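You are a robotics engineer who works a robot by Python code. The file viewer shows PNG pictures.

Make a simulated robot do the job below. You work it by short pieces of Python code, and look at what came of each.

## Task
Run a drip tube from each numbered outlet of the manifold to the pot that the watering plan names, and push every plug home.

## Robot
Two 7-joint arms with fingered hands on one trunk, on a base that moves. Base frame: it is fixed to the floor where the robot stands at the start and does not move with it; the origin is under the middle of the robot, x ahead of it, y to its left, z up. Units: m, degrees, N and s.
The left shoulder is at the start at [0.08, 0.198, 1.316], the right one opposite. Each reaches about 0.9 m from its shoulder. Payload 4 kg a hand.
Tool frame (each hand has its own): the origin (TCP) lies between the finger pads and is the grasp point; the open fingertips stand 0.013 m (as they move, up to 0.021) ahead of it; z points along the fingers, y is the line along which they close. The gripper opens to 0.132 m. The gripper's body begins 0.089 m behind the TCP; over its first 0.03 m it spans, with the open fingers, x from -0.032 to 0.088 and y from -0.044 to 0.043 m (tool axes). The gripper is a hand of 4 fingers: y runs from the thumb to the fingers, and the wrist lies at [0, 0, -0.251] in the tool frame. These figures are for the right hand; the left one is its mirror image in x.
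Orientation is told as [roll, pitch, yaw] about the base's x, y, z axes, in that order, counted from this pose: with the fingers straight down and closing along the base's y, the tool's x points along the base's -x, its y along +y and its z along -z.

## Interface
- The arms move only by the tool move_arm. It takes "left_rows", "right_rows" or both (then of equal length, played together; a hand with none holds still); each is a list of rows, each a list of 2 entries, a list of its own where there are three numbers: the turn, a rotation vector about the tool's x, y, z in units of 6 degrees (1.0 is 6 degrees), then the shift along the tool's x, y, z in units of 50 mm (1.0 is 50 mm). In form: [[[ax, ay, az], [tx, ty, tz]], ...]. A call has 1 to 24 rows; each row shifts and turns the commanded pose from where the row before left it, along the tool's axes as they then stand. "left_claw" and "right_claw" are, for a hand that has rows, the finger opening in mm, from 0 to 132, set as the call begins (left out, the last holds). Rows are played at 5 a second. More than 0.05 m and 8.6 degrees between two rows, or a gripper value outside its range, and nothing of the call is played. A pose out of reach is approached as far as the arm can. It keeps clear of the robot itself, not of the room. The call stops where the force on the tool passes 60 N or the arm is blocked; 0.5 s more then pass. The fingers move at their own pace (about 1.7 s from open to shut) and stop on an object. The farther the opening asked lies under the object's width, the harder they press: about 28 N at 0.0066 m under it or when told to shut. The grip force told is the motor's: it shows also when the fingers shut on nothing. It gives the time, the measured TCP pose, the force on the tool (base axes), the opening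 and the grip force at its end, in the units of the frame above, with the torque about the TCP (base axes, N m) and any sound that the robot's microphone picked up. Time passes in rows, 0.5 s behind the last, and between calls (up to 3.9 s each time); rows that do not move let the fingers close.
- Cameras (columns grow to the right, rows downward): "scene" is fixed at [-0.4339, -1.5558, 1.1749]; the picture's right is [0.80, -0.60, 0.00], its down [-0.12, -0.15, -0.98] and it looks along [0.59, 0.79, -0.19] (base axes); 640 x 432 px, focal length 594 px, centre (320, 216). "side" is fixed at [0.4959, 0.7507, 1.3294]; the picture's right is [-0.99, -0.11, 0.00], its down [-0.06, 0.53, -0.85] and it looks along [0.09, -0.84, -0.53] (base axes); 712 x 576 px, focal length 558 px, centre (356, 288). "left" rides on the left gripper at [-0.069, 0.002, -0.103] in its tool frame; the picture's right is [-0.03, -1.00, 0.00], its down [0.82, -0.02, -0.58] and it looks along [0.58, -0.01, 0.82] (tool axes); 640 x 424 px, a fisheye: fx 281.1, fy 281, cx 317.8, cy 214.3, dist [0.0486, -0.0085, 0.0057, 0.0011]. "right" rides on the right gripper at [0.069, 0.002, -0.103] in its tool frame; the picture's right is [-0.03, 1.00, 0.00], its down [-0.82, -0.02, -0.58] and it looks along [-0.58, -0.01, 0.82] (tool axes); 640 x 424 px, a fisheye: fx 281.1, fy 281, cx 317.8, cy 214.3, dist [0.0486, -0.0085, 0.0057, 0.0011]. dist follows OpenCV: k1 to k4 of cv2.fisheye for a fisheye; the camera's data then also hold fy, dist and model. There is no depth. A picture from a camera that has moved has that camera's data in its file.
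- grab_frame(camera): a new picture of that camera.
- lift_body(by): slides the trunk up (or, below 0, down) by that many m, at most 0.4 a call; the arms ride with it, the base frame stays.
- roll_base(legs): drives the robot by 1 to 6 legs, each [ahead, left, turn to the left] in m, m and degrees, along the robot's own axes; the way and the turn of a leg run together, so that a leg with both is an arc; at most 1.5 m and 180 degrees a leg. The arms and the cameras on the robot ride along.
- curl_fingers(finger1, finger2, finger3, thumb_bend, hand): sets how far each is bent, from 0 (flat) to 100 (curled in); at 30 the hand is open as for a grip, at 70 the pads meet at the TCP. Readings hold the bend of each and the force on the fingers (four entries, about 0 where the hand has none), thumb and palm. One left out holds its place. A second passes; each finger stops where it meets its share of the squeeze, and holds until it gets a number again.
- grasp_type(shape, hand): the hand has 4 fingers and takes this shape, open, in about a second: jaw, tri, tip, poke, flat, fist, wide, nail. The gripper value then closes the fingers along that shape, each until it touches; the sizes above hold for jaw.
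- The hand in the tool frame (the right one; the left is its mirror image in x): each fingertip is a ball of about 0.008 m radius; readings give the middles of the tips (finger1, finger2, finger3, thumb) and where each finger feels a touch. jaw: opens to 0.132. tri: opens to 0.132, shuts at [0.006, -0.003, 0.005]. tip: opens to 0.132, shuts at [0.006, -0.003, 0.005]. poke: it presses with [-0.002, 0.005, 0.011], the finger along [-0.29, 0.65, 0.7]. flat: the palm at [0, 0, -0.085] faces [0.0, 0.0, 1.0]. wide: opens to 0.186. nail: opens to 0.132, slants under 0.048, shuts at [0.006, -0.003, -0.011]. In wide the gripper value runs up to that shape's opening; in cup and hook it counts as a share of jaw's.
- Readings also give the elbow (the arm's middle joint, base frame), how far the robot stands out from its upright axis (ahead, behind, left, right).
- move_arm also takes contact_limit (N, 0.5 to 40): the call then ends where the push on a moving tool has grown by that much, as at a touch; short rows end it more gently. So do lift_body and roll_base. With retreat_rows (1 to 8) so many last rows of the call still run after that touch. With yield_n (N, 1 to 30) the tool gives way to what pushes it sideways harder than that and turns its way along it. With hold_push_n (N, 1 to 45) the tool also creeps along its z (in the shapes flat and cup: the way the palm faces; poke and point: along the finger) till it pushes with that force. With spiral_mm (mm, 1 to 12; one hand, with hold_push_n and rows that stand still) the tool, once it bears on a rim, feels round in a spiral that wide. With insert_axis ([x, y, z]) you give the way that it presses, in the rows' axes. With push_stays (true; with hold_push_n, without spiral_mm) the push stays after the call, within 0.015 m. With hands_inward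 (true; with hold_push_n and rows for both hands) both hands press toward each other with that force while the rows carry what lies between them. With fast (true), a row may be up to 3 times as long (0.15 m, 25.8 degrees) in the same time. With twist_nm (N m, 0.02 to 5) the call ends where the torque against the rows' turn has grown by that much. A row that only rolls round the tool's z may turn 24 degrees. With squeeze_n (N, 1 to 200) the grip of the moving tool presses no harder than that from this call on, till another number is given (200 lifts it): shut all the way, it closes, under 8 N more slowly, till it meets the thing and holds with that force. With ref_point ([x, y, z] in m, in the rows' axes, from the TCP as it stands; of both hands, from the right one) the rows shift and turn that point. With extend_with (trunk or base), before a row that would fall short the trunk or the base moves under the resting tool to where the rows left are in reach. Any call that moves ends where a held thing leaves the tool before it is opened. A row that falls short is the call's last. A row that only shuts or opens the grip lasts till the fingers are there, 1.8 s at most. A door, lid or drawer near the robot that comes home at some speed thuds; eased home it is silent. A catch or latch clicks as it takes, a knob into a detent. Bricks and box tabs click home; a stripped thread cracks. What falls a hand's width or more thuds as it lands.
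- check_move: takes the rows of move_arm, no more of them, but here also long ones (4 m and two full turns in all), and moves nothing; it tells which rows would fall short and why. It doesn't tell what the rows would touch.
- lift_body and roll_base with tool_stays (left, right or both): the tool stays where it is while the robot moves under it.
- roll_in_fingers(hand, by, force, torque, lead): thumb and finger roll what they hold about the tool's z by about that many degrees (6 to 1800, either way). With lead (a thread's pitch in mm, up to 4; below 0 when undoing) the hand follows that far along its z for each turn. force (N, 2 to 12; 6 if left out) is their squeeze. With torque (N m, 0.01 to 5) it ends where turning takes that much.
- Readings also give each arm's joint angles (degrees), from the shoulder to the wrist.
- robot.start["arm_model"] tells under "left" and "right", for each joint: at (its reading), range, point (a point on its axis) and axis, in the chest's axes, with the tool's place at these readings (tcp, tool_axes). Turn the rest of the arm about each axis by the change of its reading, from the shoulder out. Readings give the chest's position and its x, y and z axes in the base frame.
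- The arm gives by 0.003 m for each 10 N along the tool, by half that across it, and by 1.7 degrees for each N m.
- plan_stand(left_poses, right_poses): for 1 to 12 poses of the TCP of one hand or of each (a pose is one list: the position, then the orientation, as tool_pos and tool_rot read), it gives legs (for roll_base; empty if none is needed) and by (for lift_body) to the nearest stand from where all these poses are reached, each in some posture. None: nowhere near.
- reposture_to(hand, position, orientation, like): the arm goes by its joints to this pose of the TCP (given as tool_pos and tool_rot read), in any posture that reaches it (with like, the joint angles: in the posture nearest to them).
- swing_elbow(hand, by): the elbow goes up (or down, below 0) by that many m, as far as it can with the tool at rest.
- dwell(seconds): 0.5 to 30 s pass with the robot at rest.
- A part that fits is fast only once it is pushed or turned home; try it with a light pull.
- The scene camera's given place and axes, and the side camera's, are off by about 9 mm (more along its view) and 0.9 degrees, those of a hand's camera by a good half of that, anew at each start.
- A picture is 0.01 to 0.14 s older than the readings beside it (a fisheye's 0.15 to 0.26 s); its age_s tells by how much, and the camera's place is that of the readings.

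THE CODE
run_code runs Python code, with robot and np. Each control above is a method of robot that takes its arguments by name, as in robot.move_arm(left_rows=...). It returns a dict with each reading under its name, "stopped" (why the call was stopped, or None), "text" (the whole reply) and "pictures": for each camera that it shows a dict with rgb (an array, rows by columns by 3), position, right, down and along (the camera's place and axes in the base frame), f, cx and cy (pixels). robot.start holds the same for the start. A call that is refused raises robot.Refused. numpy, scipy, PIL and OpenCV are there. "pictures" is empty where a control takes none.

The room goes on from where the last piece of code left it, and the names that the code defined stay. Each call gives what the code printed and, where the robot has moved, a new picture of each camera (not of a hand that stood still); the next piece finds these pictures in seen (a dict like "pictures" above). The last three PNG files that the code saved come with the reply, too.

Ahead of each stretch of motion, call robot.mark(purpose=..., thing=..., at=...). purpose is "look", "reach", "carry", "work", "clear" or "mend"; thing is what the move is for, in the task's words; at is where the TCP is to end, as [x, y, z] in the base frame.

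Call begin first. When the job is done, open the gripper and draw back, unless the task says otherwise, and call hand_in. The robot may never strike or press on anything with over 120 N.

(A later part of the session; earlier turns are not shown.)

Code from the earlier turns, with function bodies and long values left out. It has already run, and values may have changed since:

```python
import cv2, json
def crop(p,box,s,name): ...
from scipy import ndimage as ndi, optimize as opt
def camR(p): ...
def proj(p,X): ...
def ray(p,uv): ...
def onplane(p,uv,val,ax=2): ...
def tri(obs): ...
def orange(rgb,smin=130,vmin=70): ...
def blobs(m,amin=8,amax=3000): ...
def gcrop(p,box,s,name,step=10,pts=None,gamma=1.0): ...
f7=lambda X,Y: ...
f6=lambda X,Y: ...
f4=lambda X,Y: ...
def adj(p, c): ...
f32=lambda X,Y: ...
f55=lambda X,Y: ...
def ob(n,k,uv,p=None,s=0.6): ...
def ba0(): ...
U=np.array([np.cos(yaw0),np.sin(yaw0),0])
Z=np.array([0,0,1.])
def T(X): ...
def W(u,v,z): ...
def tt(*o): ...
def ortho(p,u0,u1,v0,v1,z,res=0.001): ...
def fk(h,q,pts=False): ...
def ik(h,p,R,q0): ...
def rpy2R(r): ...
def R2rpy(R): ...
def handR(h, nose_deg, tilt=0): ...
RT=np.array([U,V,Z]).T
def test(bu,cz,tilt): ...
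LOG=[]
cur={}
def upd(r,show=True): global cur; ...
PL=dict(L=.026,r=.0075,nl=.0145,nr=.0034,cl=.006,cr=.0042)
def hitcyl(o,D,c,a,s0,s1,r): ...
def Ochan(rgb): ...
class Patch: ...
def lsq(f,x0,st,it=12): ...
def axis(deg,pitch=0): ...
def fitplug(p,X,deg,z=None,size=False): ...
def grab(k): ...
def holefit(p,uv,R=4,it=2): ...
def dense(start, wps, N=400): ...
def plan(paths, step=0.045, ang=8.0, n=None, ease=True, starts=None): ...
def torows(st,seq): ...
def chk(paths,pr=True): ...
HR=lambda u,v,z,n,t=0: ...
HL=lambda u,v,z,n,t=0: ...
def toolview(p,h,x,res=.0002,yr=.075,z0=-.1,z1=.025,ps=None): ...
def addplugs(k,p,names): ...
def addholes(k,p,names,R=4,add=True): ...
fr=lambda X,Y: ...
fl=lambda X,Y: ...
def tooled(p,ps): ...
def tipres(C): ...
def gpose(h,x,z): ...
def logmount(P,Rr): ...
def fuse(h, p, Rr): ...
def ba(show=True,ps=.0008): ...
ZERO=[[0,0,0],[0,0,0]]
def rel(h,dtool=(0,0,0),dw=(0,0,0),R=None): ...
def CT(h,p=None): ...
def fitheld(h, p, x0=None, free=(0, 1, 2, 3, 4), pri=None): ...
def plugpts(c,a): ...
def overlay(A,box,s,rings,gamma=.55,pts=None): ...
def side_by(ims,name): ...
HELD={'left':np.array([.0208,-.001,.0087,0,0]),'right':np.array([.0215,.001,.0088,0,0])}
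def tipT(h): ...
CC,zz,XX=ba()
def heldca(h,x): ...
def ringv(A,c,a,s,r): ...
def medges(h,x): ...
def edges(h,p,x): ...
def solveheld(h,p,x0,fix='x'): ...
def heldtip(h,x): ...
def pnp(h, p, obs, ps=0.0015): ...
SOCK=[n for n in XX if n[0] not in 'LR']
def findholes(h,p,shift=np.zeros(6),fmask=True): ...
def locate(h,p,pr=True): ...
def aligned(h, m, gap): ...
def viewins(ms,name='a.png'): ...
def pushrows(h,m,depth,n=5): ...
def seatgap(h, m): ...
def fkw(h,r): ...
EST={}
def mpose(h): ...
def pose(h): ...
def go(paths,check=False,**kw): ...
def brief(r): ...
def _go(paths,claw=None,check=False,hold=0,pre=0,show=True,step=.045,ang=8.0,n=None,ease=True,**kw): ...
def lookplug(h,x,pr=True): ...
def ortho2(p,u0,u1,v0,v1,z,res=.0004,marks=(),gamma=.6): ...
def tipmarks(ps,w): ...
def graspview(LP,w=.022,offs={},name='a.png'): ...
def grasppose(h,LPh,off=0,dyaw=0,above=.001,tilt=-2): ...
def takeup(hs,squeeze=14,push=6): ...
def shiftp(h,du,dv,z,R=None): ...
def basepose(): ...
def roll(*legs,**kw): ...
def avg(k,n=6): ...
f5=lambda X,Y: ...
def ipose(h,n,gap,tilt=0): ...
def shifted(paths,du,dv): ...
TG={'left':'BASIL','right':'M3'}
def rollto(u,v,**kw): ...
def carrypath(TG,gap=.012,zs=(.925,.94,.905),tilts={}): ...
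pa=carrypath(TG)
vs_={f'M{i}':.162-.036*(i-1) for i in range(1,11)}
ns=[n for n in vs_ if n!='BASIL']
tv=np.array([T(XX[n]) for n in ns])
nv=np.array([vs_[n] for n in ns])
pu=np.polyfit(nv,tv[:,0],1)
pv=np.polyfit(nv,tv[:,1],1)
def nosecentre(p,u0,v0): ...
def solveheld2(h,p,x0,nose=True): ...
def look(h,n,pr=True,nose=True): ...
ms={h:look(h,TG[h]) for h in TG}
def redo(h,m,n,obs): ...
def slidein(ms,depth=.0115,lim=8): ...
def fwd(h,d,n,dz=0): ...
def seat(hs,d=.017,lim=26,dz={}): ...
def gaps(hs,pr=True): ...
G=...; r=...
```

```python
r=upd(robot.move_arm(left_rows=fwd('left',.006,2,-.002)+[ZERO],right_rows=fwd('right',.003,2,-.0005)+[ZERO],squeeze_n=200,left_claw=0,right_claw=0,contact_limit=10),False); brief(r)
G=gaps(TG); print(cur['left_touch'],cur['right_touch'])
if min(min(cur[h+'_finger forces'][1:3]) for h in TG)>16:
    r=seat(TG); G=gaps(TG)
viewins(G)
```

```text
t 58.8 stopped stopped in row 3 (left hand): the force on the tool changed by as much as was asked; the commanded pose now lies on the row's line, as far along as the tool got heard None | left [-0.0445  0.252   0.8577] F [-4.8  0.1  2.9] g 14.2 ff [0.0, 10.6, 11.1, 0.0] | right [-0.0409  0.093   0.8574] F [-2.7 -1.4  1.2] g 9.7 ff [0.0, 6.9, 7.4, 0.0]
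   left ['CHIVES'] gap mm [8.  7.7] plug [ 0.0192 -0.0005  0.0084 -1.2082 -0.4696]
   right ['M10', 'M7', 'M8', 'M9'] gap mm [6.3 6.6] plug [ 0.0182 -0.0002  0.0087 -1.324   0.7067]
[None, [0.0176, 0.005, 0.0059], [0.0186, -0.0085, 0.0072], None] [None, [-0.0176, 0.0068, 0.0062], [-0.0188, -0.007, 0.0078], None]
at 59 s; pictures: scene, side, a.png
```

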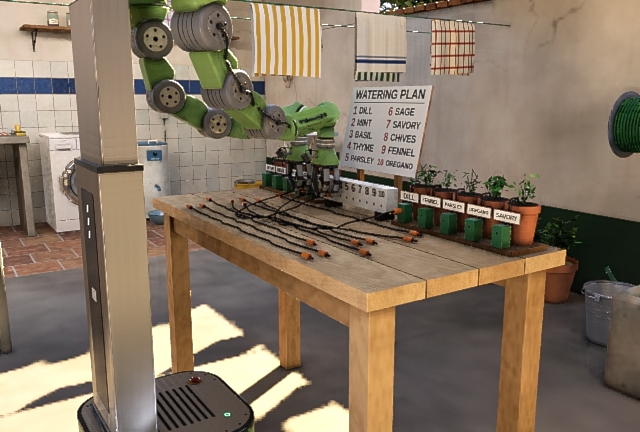

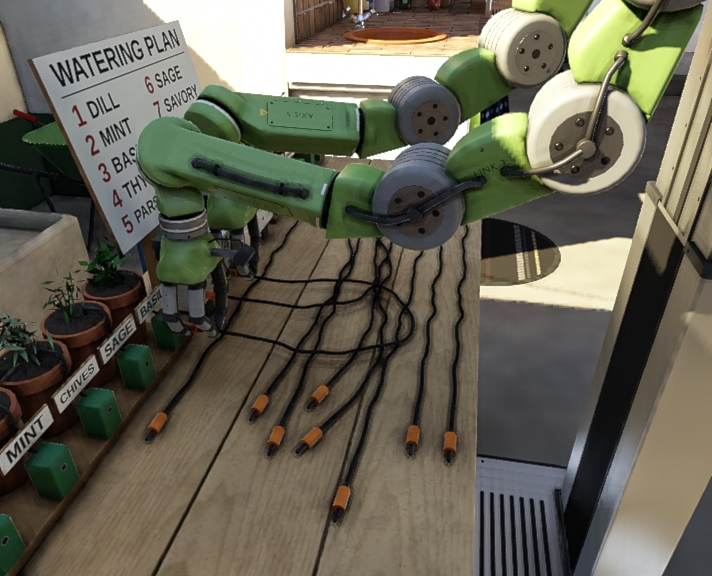

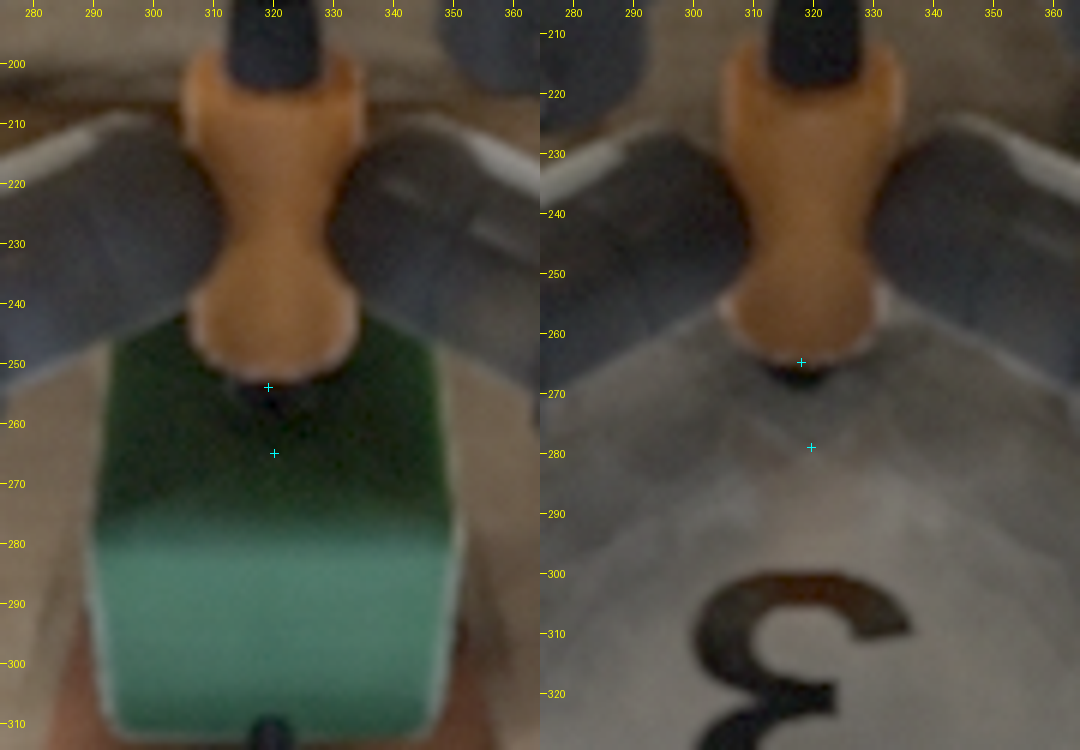

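```python
print(LOG[-3]['text'].split('\n')[-1] if 'text' in LOG[-3] else '')
r=upd(robot.move_arm(left_rows=[ZERO],right_rows=[ZERO],left_claw=0,right_claw=0,squeeze_n=30),False); brief(r)
G=gaps(TG); print(cur['left_touch'],cur['right_touch'],cur['left_fingertips'],cur['right_fingertips'])
if min(min(cur[h+'_finger forces'][1:3]) for h in TG)>16:
    r=seat(TG,d=.019); G=gaps(TG)
viewins(G)
```

```text
stopped in row 3 (left hand): the force on the tool changed by as much as was asked; the commanded pose now lies on the row's line, as far along as the tool got
t 59.5 stopped None heard None | left [-0.0445  0.252   0.8579] F [-5.8 -1.   3.1] g 5.3 ff [0.0, 9.4, 9.4, 0.1] | right [-0.0408  0.0931  0.8573] F [-4.5 -0.2  2.1] g 15.1 ff [0.0, 11.3, 11.8, 0.0]
   left ['CHIVES'] gap mm [7.6 7.6] plug [ 0.0194 -0.0006  0.0086 -1.2159 -0.4805]
   right ['M10', 'M7', 'M8', 'M9'] gap mm [6.1 6.5] plug [ 0.0183 -0.0002  0.0087 -1.3339  0.7225]
[None, [0.0178, 0.0048, 0.0061], [0.0193, -0.0087, 0.0069], None] [None, [-0.0179, 0.0069, 0.0053], [-0.0187, -0.0074, 0.0058], None] [[-0.0186, 0.0094, 0.0049], [0.0177, 0.0101, 0.004], [0.0183, -0.0136, 0.0047], [-0.019, -0.0072, 0.0057]] [[0.0185, 0.0077, 0.0065], [-0.0179, 0.0121, 0.0047], [-0.0185, -0.0114, 0.0038], [0.0178, -0.0066, 0.0058]]
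at 59 s; pictures: scene, side, a.png
```

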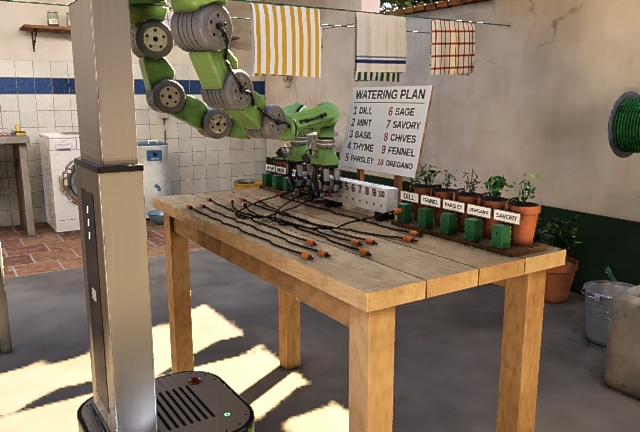

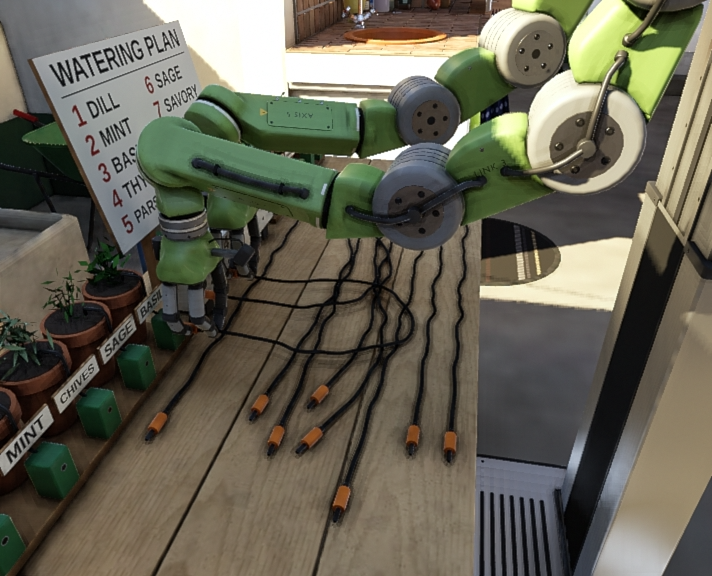

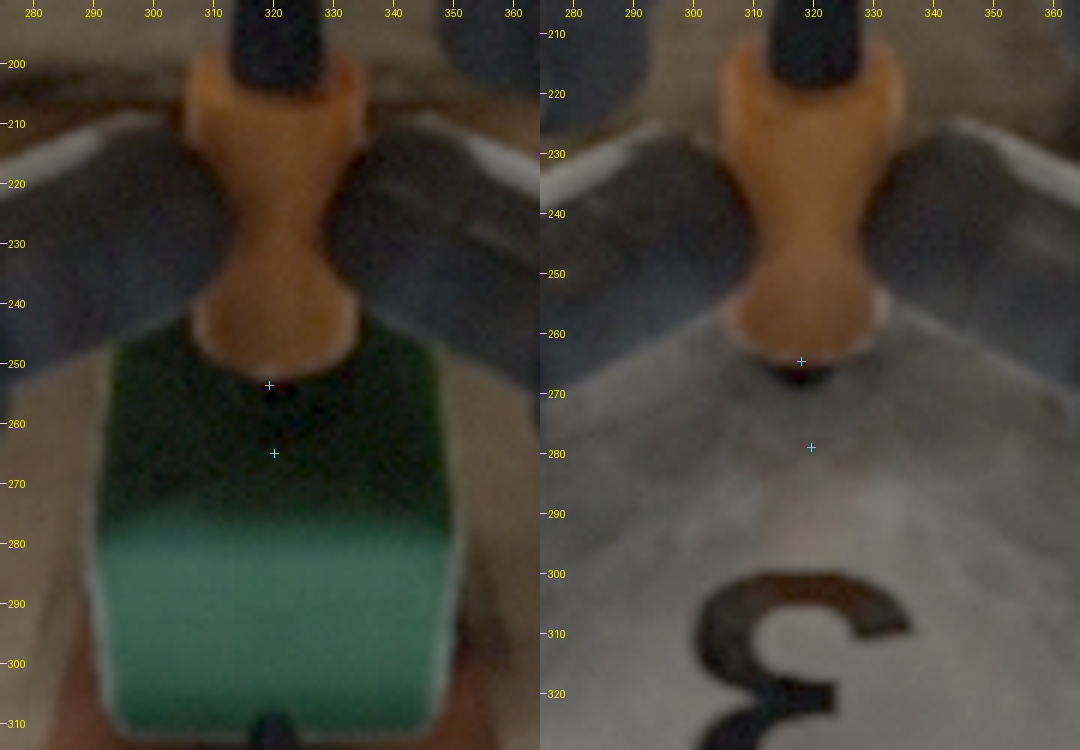

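```python
def regrip(G,xt=.0205,zt=.0073):
    rows={}
    for h in G:
        s=1 if h=='left' else -1; x=G[h]['x']; F=RT.T@np.array(cur[h+'_contact_force']); Ft=sum(RT.T@np.array(cur[k+'_contact_force']) for k in('left','right'))
        spring=RT@np.array([F[0]*.00015+Ft[0]*.00022,0,F[2]*.0003]); d=np.array([s*(x[0]-xt),x[1],x[2]-zt])+mpose(h)[1].T@spring
        rows[h+'_rows']=[[[0,0,0],[float(v) for v in d/.05]],ZERO,ZERO]; rows[h+'_claw']=17
    r=upd(robot.move_arm(**rows),False); brief(r)
def shut(hs,squeeze=200):
    r=upd(robot.move_arm(**{h+'_rows':[ZERO] for h in hs},**{h+'_claw':0 for h in hs},squeeze_n=squeeze),False); brief(r); return r
robot.mark(purpose='work',thing='plugs home in outlet 3 and the BASIL socket',at=[float(x) for x in mpose('left')[0]+.007*U])
regrip(G); G=gaps(TG)
if all(.0055<G[h]['x'][2]<.0092 and G[h]['g'].mean()<.010 for h in G):
    r=shut(TG)
    if min(min(cur[h+'_finger forces'][1:3]) for h in TG)>16:
        r=upd(robot.move_arm(**{h+'_rows':fwd(h,G[h]['g'].mean()+.012,6)+[ZERO] for h in TG},contact_limit=27),False); brief(r); G=gaps(TG)
viewins(G)
```

```text
t 60.6 stopped None heard None | left [-0.0461  0.2538  0.8549] F [ 0.6 -0.1  0.2] g 0.1 ff [0.1, 0.0, 0.1, 0.0] | right [-0.0443  0.0925  0.8569] F [ 0.1  1.5 -0.5] g 0.0 ff [0.1, 0.0, 0.0, 0.0]
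   left ['CHIVES'] gap mm [7.5 7.4] plug [ 0.0218  0.0009  0.007  -1.2444 -0.4372]
   right ['M10', 'M7', 'M8', 'M9'] gap mm [5.9 6.8] plug [ 0.0212  0.0002  0.0079 -1.3926  0.7558]
t 62.5 stopped None heard None | left [-0.0464  0.2533  0.8547] F [ 2.6  0.9 -0.4] g 28.1 ff [0.1, 23.2, 22.6, 0.1] | right [-0.044   0.0925  0.8572] F [ 0.5 -0.2  1.3] g 28.2 ff [0.1, 25.0, 24.1, 0.0]
t 64.4 stopped stopped in row 7 (right hand): the force on the tool changed by as much as was asked; the commanded pose now lies on the row's line, as far along as the tool got heard snap, snap | left [-0.0393  0.2522  0.8553] F [-12.2   2.1   7. ] g 27.9 ff [0.0, 25.6, 26.8, 0.0] | right [-0.0374  0.0936  0.8579] F [-0.9 -0.7  3.3] g 28.0 ff [0.0, 25.3, 28.0, 0.0]
   left ['CHIVES'] gap mm [1.  1.1] plug [ 0.0212 -0.0007  0.0064 -0.8619 -0.0352]
   right ['M7', 'M8', 'M9'] gap mm [1.3 1.4] plug [ 0.0196 -0.0001  0.0079 -1.1866  1.3965]
at 65 s; pictures: scene, right, left, side, a.png
```

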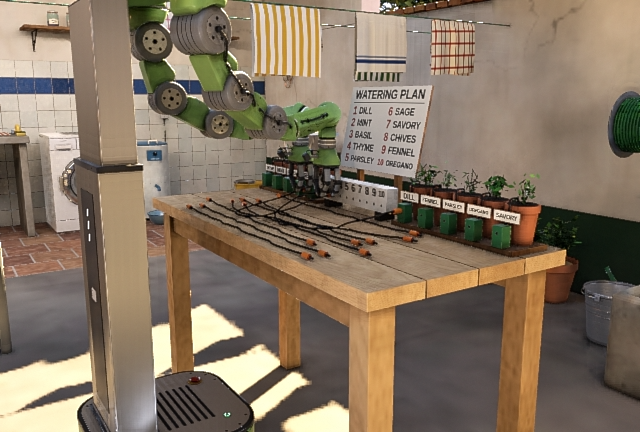

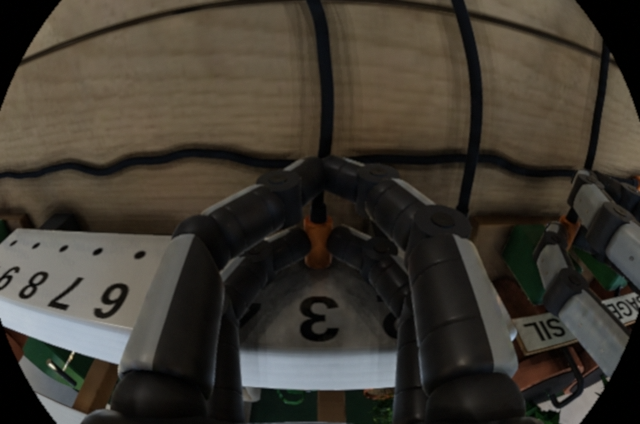

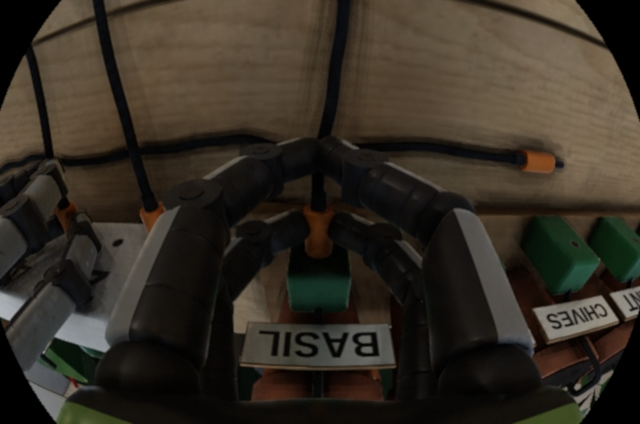

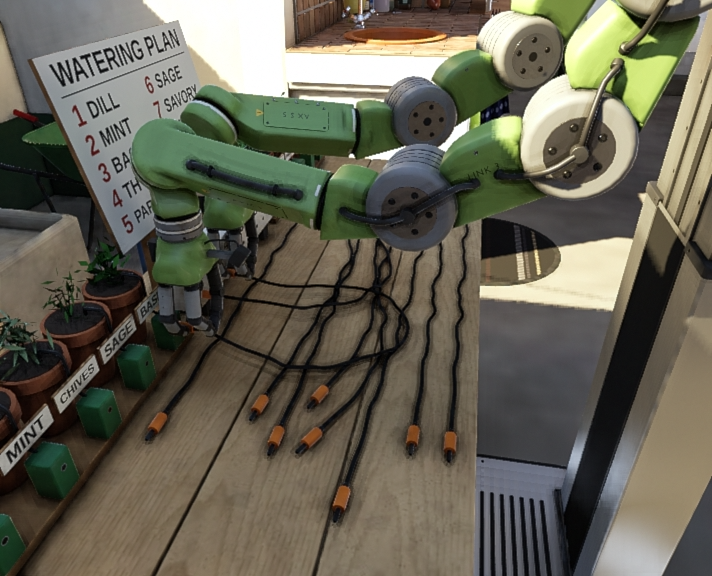

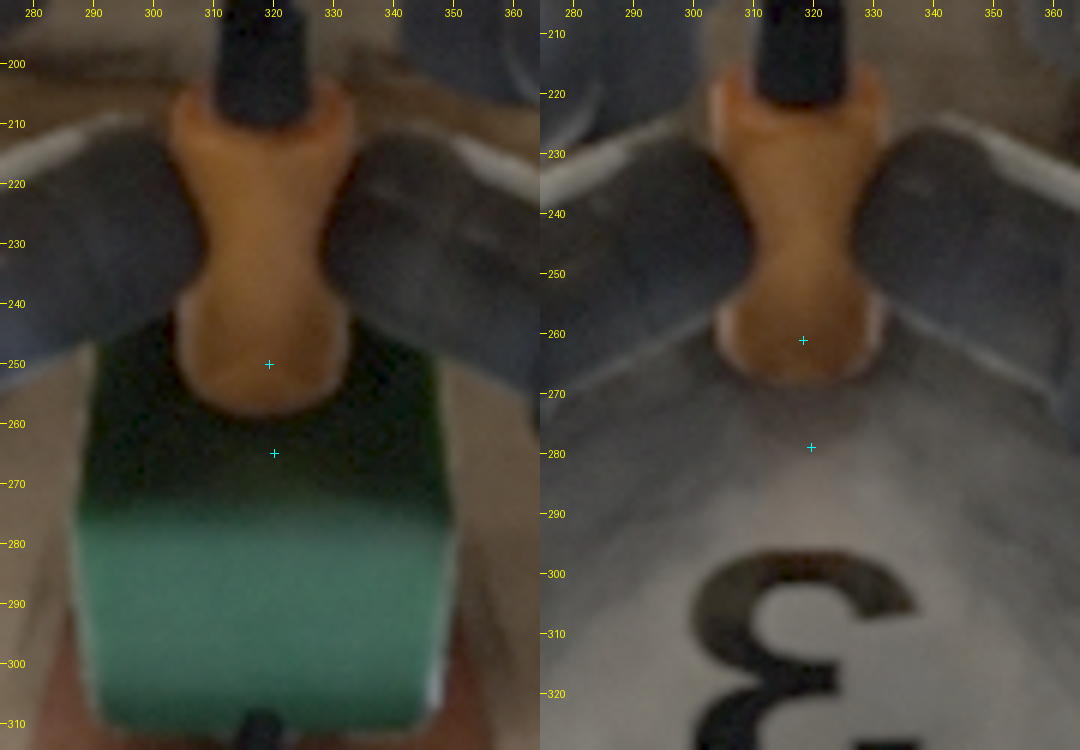

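```python
def elastica(s,L=.72,n=40):
    ds=L/n
    def xy(th): return np.cumsum(np.sin(th))*ds,np.cumsum(np.cos(th))*ds   # v, depth
    def f(t):
        th=np.r_[0,t,np.pi]; v,d=xy((th[1:]+th[:-1])/2); return np.r_[np.diff(th),(v[-1]-s)*300,d[-1]*300]
    t=opt.least_squares(f,np.linspace(0,np.pi,n+1)[1:-1]).x; th=np.r_[0,t,np.pi]; v,d=xy((th[1:]+th[:-1])/2); return np.r_[0,v],np.r_[0,d]
CON={'b':('M9','FENNEL'),'c':('SAGE','M6'),'d':('M10','OREGANO'),'e':('MINT','M2'),'g':('M5','PARSLEY'),'h':('CHIVES','M8'),'i':('M7','SAVORY'),'j':('THYME','M4'),'a':('BASIL','M3'),'f':('M1','DILL')}
LOOP={}
for k,(a,b) in CON.items():
    va,vb=T(XX[a])[1],T(XX[b])[1]; v,d=elastica(va-vb); LOOP[k]=np.c_[np.r_[-.005,-.036-d,-.005],np.r_[vb,vb+v,va]]
    LOOP[k]=np.array([np.interp(np.linspace(0,len(LOOP[k])-1,300),np.arange(len(LOOP[k])),LOOP[k][:,i]) for i in(0,1)]).T
sd=avg('side',2); PP={n:T(XX[n])[:2] for n in XX if n[0] in 'LR'}
for n,dg in(('L3',80),('L4',78),('L5',90),('L2',88),('L6',85)):
    x,e=fitplug(sd,XX[n],dg); print(n,x,e); PP[n]=x[:2]
TUBE={'T9':('L9','R9'),'T6':('L6','R7'),'T5':('L5','R5'),'T3':('L3','R4'),'T4':('L4','R3'),'T2':('L2','R2'),'T1':('L1','R1'),'T0':('L0','R0')}
def clear(k,n):
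    s=1 if n[0]=='L' else -1; u,v=PP[n]; P=LOOP[k]
    du=np.maximum(abs(P[:,0]-u)-(.045 if n not in('L9','R9') else .06),0); dv=np.maximum(abs((P[:,1]-v)*s+.0095)-.039,0)
    return np.hypot(du,dv).min()
print('   ',*[f'{t:>9}' for t in TUBE])
for k in 'bcdeghij': print(k,f'{LOOP[k][:,0].min():.2f}',*[f'{clear(k,a)*1000:4.0f}{clear(k,b)*1000:5.0f}' for a,b in TUBE.values()])
print({k:LOOP[k][:,0].min().round(3) for k in 'af'})
Ar=CT('right')
print(onplane(Ar,[(147,190),(505,183),(526,238)],.0275,0))
im=ortho2(sd,-.45,.02,-.65,.65,.805,.0009,[(u,v,.001) for k in 'af' for u,v in LOOP[k][::6]],.8); im.save('a.png')
```

```text
L3 [-0.2442  0.3871 66.9669] 0.034004963346261664
L4 [-0.234   0.3105 73.4806] 0.03386072799393682
L5 [-0.2005  0.3941 89.8994] 0.04793886716621678
L2 [-0.2999  0.4662 87.7548] 0.04451026317615618
L6 [-0.1615  0.3441 85.0865] 0.03429875435667335
           T9        T6        T5        T3        T4        T2        T1        T0
b -0.33  468    0  408    7  458    0  451    0  375   48  534    0  439   42  452   72
c -0.30   12  290    0  337   17  303   24  301    0  394  119  266   75  376  112  392
d -0.30  512  125  457   70  510   47  509   14  432    0  596    0  510   13  526   58
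e -0.29   79  434   72  481   11  448    0  446    3  538    0  407   28  518   74  532
g -0.27  332   30  281    0  337    0  341    0  265   41  433   17  362   83  386  122
h -0.24    0  218    0  265    0  242   11  248    0  342  102  240  110  345  154  369
i -0.21  404  107  354   54  411    0  416    0  340   19  509   71  441  102  467  148
j -0.21   94  362    6  409    0  382    0  385    0  479   48  365  107  473  152  494
{'a': np.float64(-0.339), 'f': np.float64(-0.285)}
[[ 0.0275 -0.0615 -0.0202]
 [ 0.0275  0.0706 -0.0176]
 [ 0.0275  0.0588 -0.0492]]
at 65 s; pictures: a.png
```

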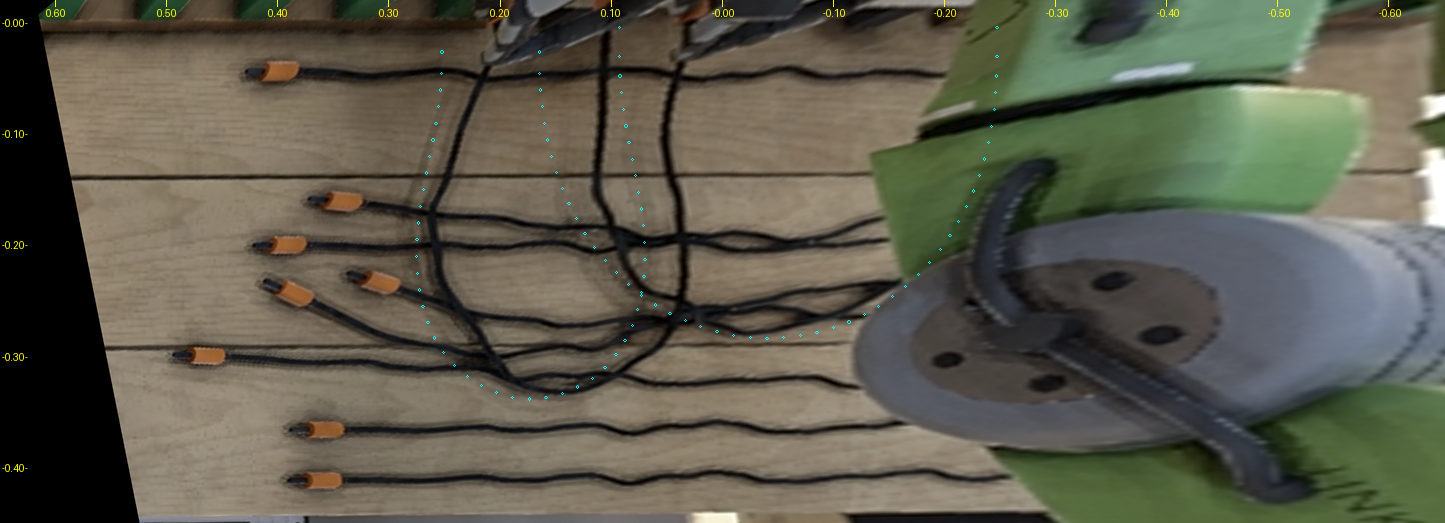

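```python
def unload(hs,extra=.002):
    Ft=sum(RT.T@np.array(cur[k+'_contact_force']) for k in('left','right')); rows={}
    for h in hs:
        F=RT.T@np.array(cur[h+'_contact_force']); rows[h+'_rows']=fwd(h,F[0]*.00022+Ft[0]*.0002-extra,2,F[2]*.0002)+[ZERO]
    r=upd(robot.move_arm(**rows),False); brief(r)
    for h in hs: EST.pop(h,None)
def reachpath(PG,zh=.862,zc=.912,offs={}):
    pa={}
    for h in PG:
        t0=T(pose(h)[0]); end=gpose(h,PG[h],zh); end=(end[0]+offs.get(h,0),end[1]); t1=T(end[0]); a=PG[h][2]
        u1=min(t0[0]-.033,t0[0]+.3*(t1[0]-t0[0])); u2=min(t1[0]+.1*(t0[0]-t1[0]),-.078)
        pa[h]=[(W(t0[0]-.007,t0[1],t0[2]+.028),pose(h)[1]),(W(u1,t0[1]+.14*(t1[1]-t0[1]),zc),handR(h,a*.2)),(W(u2,t0[1]+.88*(t1[1]-t0[1]),zc-.01),handR(h,a*.85)),end]
    return pa
robot.mark(purpose='work',thing='plugs in outlet 3 and the BASIL socket: light pull to try them',at=[float(x) for x in mpose('left')[0]])
unload(TG); G=gaps(TG)
PG={'left':np.r_[PP['L6'],85.],'right':np.r_[PP['R7'],-82.]}
pa=reachpath(PG); r=go(pa,check=True)
if r['ok']:
    robot.mark(purpose='reach',thing='plugs of the third drip tube',at=[float(x) for x in pa['left'][-1][0]])
    r=go(pa,claw={'left':22,'right':22},pre=1,hold=2)
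    LP={h:lookplug(h,PG[h]) for h in PG}; graspview(LP)
```

```text
t 65.4 stopped None heard None | left [-0.0397  0.2532  0.8554] F [0.3 2.2 2.5] g 28.6 ff [0.0, 24.5, 25.1, 0.1] | right [-0.0377  0.0932  0.858 ] F [3.3 0.  3.7] g 28.0 ff [0.1, 25.6, 26.7, 0.1]
   left ['CHIVES'] gap mm [1.2 1.2] plug [ 0.0215 -0.0002  0.0066 -1.0152 -0.2761]
   right ['M7', 'M8', 'M9'] gap mm [1.2 1.3] plug [ 0.0202  0.0003  0.0081 -1.2211  1.1397]
14 rows: every row is in reach
t 71.4 stopped None heard None | left [-0.1643  0.3231  0.8628] F [ 0.6  0.2 -0.1] g 0.0 ff [0.0, 0.1, 0.1, 0.1] | right [-0.1062 -0.3796  0.8597] F [ 0.1 -0.8 -0.3] g 0.0 ff [0.1, 0.0, 0.0, 0.1]
   err {'left': array([-0.9, -0.1,  0.8]), 'right': array([-2.9,  0.2, -2.3])}
   left plug [-0.1605  0.345  84.0997] 0.032 in tool [0.0223 0.003  0.0562] tool z 0.8626
   right plug [ -0.1002  -0.396  -76.8115] 0.035 in tool [-0.0182  0.0041  0.0532] tool z 0.8595
at 71 s; pictures: scene, right, left, side, a.png
```

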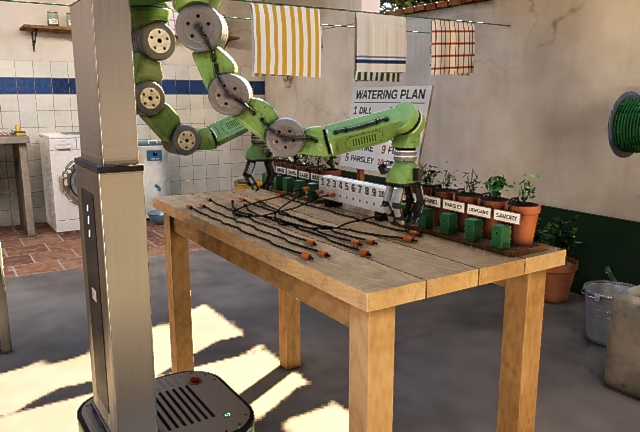

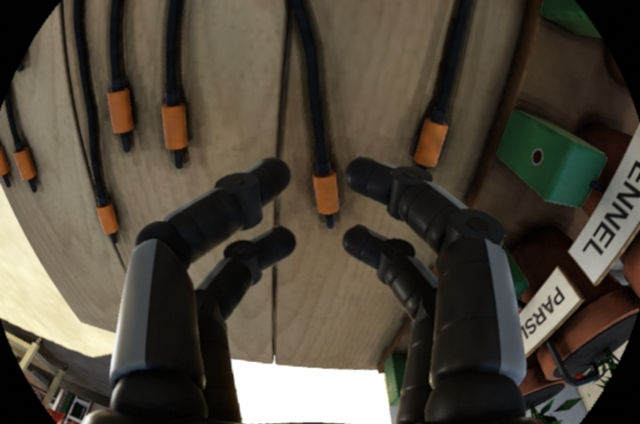

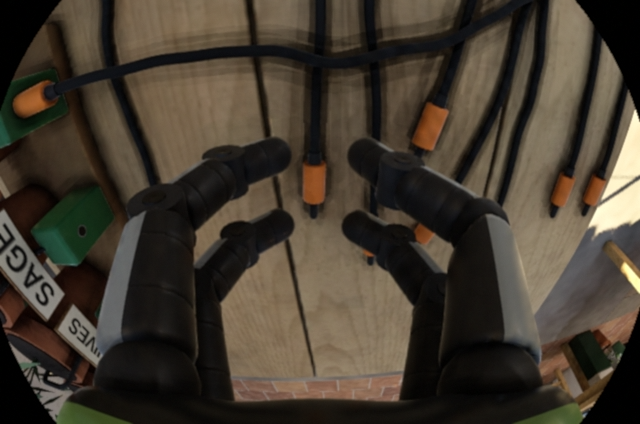

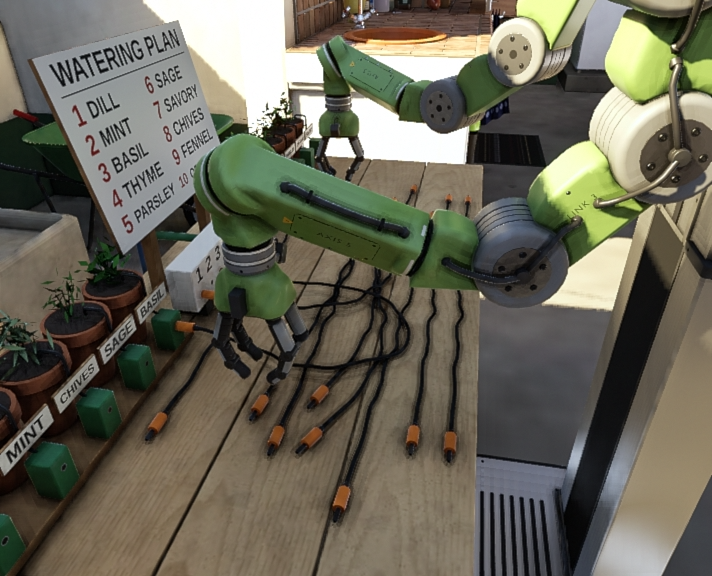

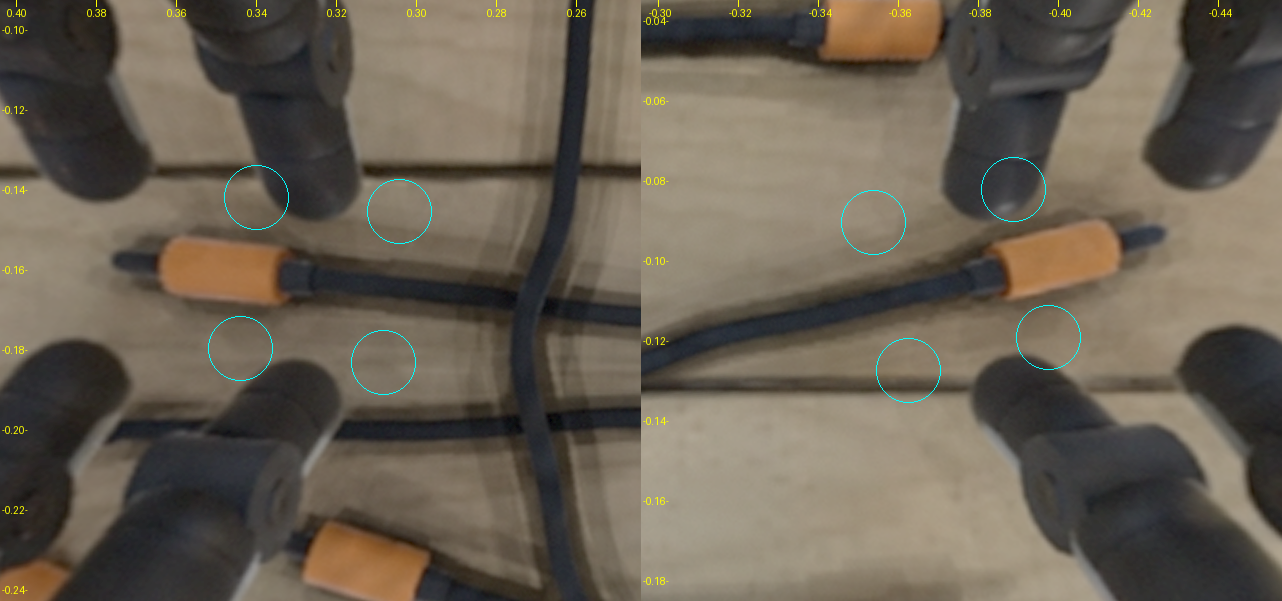

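```python
USED={'M1','DILL','M3','BASIL'}
def holetpl(A,n,box,shift=(0,0),ss=3):
    x0,y0,x1,y1=box; xs=(np.arange((x1-x0)*ss)+.5)/ss-.5+x0-shift[0]; ys=(np.arange((y1-y0)*ss)+.5)/ss-.5+y0-shift[1]
    gx,gy=np.meshgrid(xs,ys); D=ray(A,np.c_[gx.ravel(),gy.ravel()]); t=((XX[n]-A['position'])@U)/(D@U)
    r=np.linalg.norm(A['position']+D*t[:,None]-XX[n],axis=1).reshape(gx.shape)
    f=lambda m:cv2.resize(cv2.GaussianBlur(m.astype(np.float32),(0,0),.7*ss),(x1-x0,y1-y0),interpolation=cv2.INTER_AREA)
    return f(r<.0034),f((r>=.0034)&(r<.0044)),cv2.resize(r.astype(np.float32),(x1-x0,y1-y0),interpolation=cv2.INTER_AREA)
def fithole(A,n,ignore=None,S=7):
    q0=proj(A,XX[n])[0]; d=np.linalg.norm(XX[n]-A['position']); R=int(.0065/d*281)+3; c=np.round(q0).astype(int)
    box=(c[0]-R,c[1]-R,c[0]+R+1,c[1]+R+1)
    if box[0]-S<0 or box[2]+S>640 or box[3]+S>424: return None,0
    g=A['rgb'][...,1].astype(np.float32)*.6+A['rgb'][...,0]*.4; t1,t2,r=holetpl(A,n,box); w0=r<.0062+d*.004
    def score(dx,dy,t1,t2):
        sl=(slice(box[1]+dy,box[3]+dy),slice(box[0]+dx,box[2]+dx)); w=w0 if ignore is None else w0&~ignore[sl]
        if w.sum()<.5*w0.sum() or t1[w].sum()<.35*t1.sum(): return -1
        y=g[sl][w]; M=np.c_[np.ones(len(y)),t1[w]] if n[0]=='M' and n!='MINT' else np.c_[np.ones(len(y)),t1[w],t2[w]]
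        b=np.linalg.lstsq(M,y,rcond=None)[0]
        if b[1]>-.12*b[0]: return -1
        return 1-((M@b-y)**2).sum()/(((y-y.mean())**2).sum()+1e-6)
    sc,dx,dy=max((score(dx,dy,t1,t2),dx,dy) for dx in range(-S,S+1) for dy in range(-S,S+1))
    if sc<.4: return None,sc
    o=opt.minimize(lambda s:-score(dx,dy,*holetpl(A,n,box,s,4)[:2]),[0,0],method='Nelder-Mead',options=dict(initial_simplex=[[-.3,-.3],[.4,0],[0,.4]],xatol=.05,fatol=1e-4,maxfev=40))
    return q0+[dx,dy]+o.x,-o.fun
def plugmask(h):
    m=np.zeros((424,640),np.uint8); c,a=heldca(h,HELD[h]); A=CT(h); R=plugpts(c,a)
    for grp in((0,1),(2,3)):
        pts=np.vstack([R[i] for i in grp]+([c+a*.012+(R[2]-R[2].mean(0))] if grp[0]==2 else [])); cv2.fillConvexPoly(m,cv2.convexHull(proj(A,pts).round().astype(np.int32)),1)
    return cv2.dilate(m,np.ones((5,5),np.uint8))>0
def gapline(A,u0=-.135):
    vc=T(A['position'])[1]; a=ortho(A,u0-.012,u0+.012,vc-.09,vc+.09,.7995,.0003).astype(float).mean(2); us=np.arange(u0+.012,u0-.012,-.0003); vs=np.arange(vc+.09,vc-.09,-.0003); out=[]
    for j in range(0,a.shape[1]-19,20):
        pr=a[:,j:j+20].mean(1); bg=np.median(pr); dv=ndi.uniform_filter1d(abs(pr-bg),7); i=int(dv.argmax())
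        if dv[i]<.2*bg or i<14 or i>len(pr)-15: continue
        w=np.clip(abs(pr-bg)-.12*bg,0,None); k=slice(i-11,i+12)
        if w[k].sum()<.85*w.sum(): continue
        idx=np.nonzero(w[k]>0)[0]; out.append(((us[k][idx[0]]+us[k][idx[-1]])/2,vs[j+10]))
    return np.array(out).reshape(-1,2)
GAP=[-.004,-.135]
def locate(h,p,pr=True,target=None,usegap=True,used=None):
    A=adj(p,CC[h]); obs={}; used=USED if used is None else used; ign=plugmask(h) if h in HELD else None
    for n in SOCK:
        if n in used: continue
        q0=proj(A,XX[n])[0]; d=np.linalg.norm(XX[n]-A['position']); side=abs(q0[0]-320)
        if d>.40 or q0[1]>380 or q0[1]<20 or (50<side<190): continue
        q,sc=fithole(A,n,ign if side<50 else None,7 if d<.25 else 5)
        if q is not None and sc>(.62 if n==target else .78): obs[n]=q
    gl=gapline(A) if usegap else np.zeros((0,2)); gq=proj(A,[W(u,v,.7995) for u,v in gl]) if len(gl)>=8 else None
    while True:
        names=list(obs); uv=np.array([obs[n] for n in names]).reshape(-1,2); X=np.array([XX[n] for n in names]).reshape(-1,3); sg=np.array([.2 if n==target else .3 for n in names])[:,None]
        def f(e):
            B=adj(p,CC[h]+e); r=[e[:3]/.0013,e[3:]/np.radians(.09)]
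            if names: r.append(((proj(B,X)-uv)/sg).ravel())
            if gq is not None:
                t=T(onplane(B,gq,.7995)); r.append([np.median(t[:,0]-np.polyval(GAP,t[:,1]))/.0004])
            return np.concatenate(r)
        s=opt.least_squares(f,np.zeros(6),x_scale=.001,loss='soft_l1'); B=adj(p,CC[h]+s.x)
        e=np.linalg.norm(proj(B,X)-uv,axis=1) if names else np.zeros(1)
        if e.max()<.7: break
        obs.pop(names[int(e.argmax())])
    C=CT(h); R=camR(B)@camR(C).T; tp=(B['position']-R@C['position'],R)
    if pr: print('  ',h,list(obs),'maxres',e.max().round(2),'gap pts',len(gl),'gapres',s.fun[-1].round(1) if gq is not None else None,'tool',T(tp[0]))
    locate.B=B; return tp,obs
HELD0=dict(HELD); rows=[]
for i,r in enumerate(LOG):
    for h,p in r.get('pictures',{}).items():
        if h in('left','right') and r.get('text')=='taken' and abs(p['along']@U)>.5 and T(p['position'])[0]>-.15 and p['position'][2]<.97 and i%3==0:
            tp,obs=locate(h,p,False,usegap=False,used=set()); gl=gapline(locate.B)
            if len(gl): print(i,h,list(obs),T(tp[0]),len(gl),np.median(gl,0),gl[:,0].std().round(4)); rows.append(np.r_[np.median(gl,0),len(obs)])
```

```text
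15 left ['CHIVES', 'M1', 'M5', 'M6', 'M7', 'M8', 'SAGE'] [-0.0704  0.1636  0.8555] 23 [-0.1332  0.1407] 0.0003
18 right ['DILL', 'M5', 'M6', 'M7', 'M8', 'OREGANO', 'PARSLEY'] [-0.0684 -0.2505  0.8524] 1 [-0.1314 -0.3234] 0.0
27 left ['M5', 'M6', 'M7', 'SAGE'] [-0.0425  0.1635  0.8561] 1 [-0.1266  0.0993] 0.0
39 left ['M5', 'M6', 'M7', 'SAGE'] [-0.043   0.1644  0.8554] 1 [-0.1266  0.1963] 0.0
84 left ['BASIL', 'CHIVES', 'M3', 'M5', 'MINT'] [-0.0661  0.2487  0.8574] 24 [-0.1336  0.2292] 0.0003
87 right ['M10', 'M3', 'M7', 'M8', 'M9'] [-0.0651  0.0876  0.8572] 22 [-0.1328  0.0959] 0.0003
90 right ['M10', 'M3', 'M7', 'M8', 'M9'] [-0.0562  0.0905  0.8546] 14 [-0.1332  0.0545] 0.0004
102 right ['M10', 'M7', 'M8', 'M9'] [-0.0442  0.0916  0.8563] 1 [-0.1321  0.0051] 0.0
105 left ['CHIVES', 'M2'] [-0.0394  0.252   0.8544] 2 [-0.1269  0.312 ] 0.0003
at 71 s; pictures: none, as the robot has not moved
```

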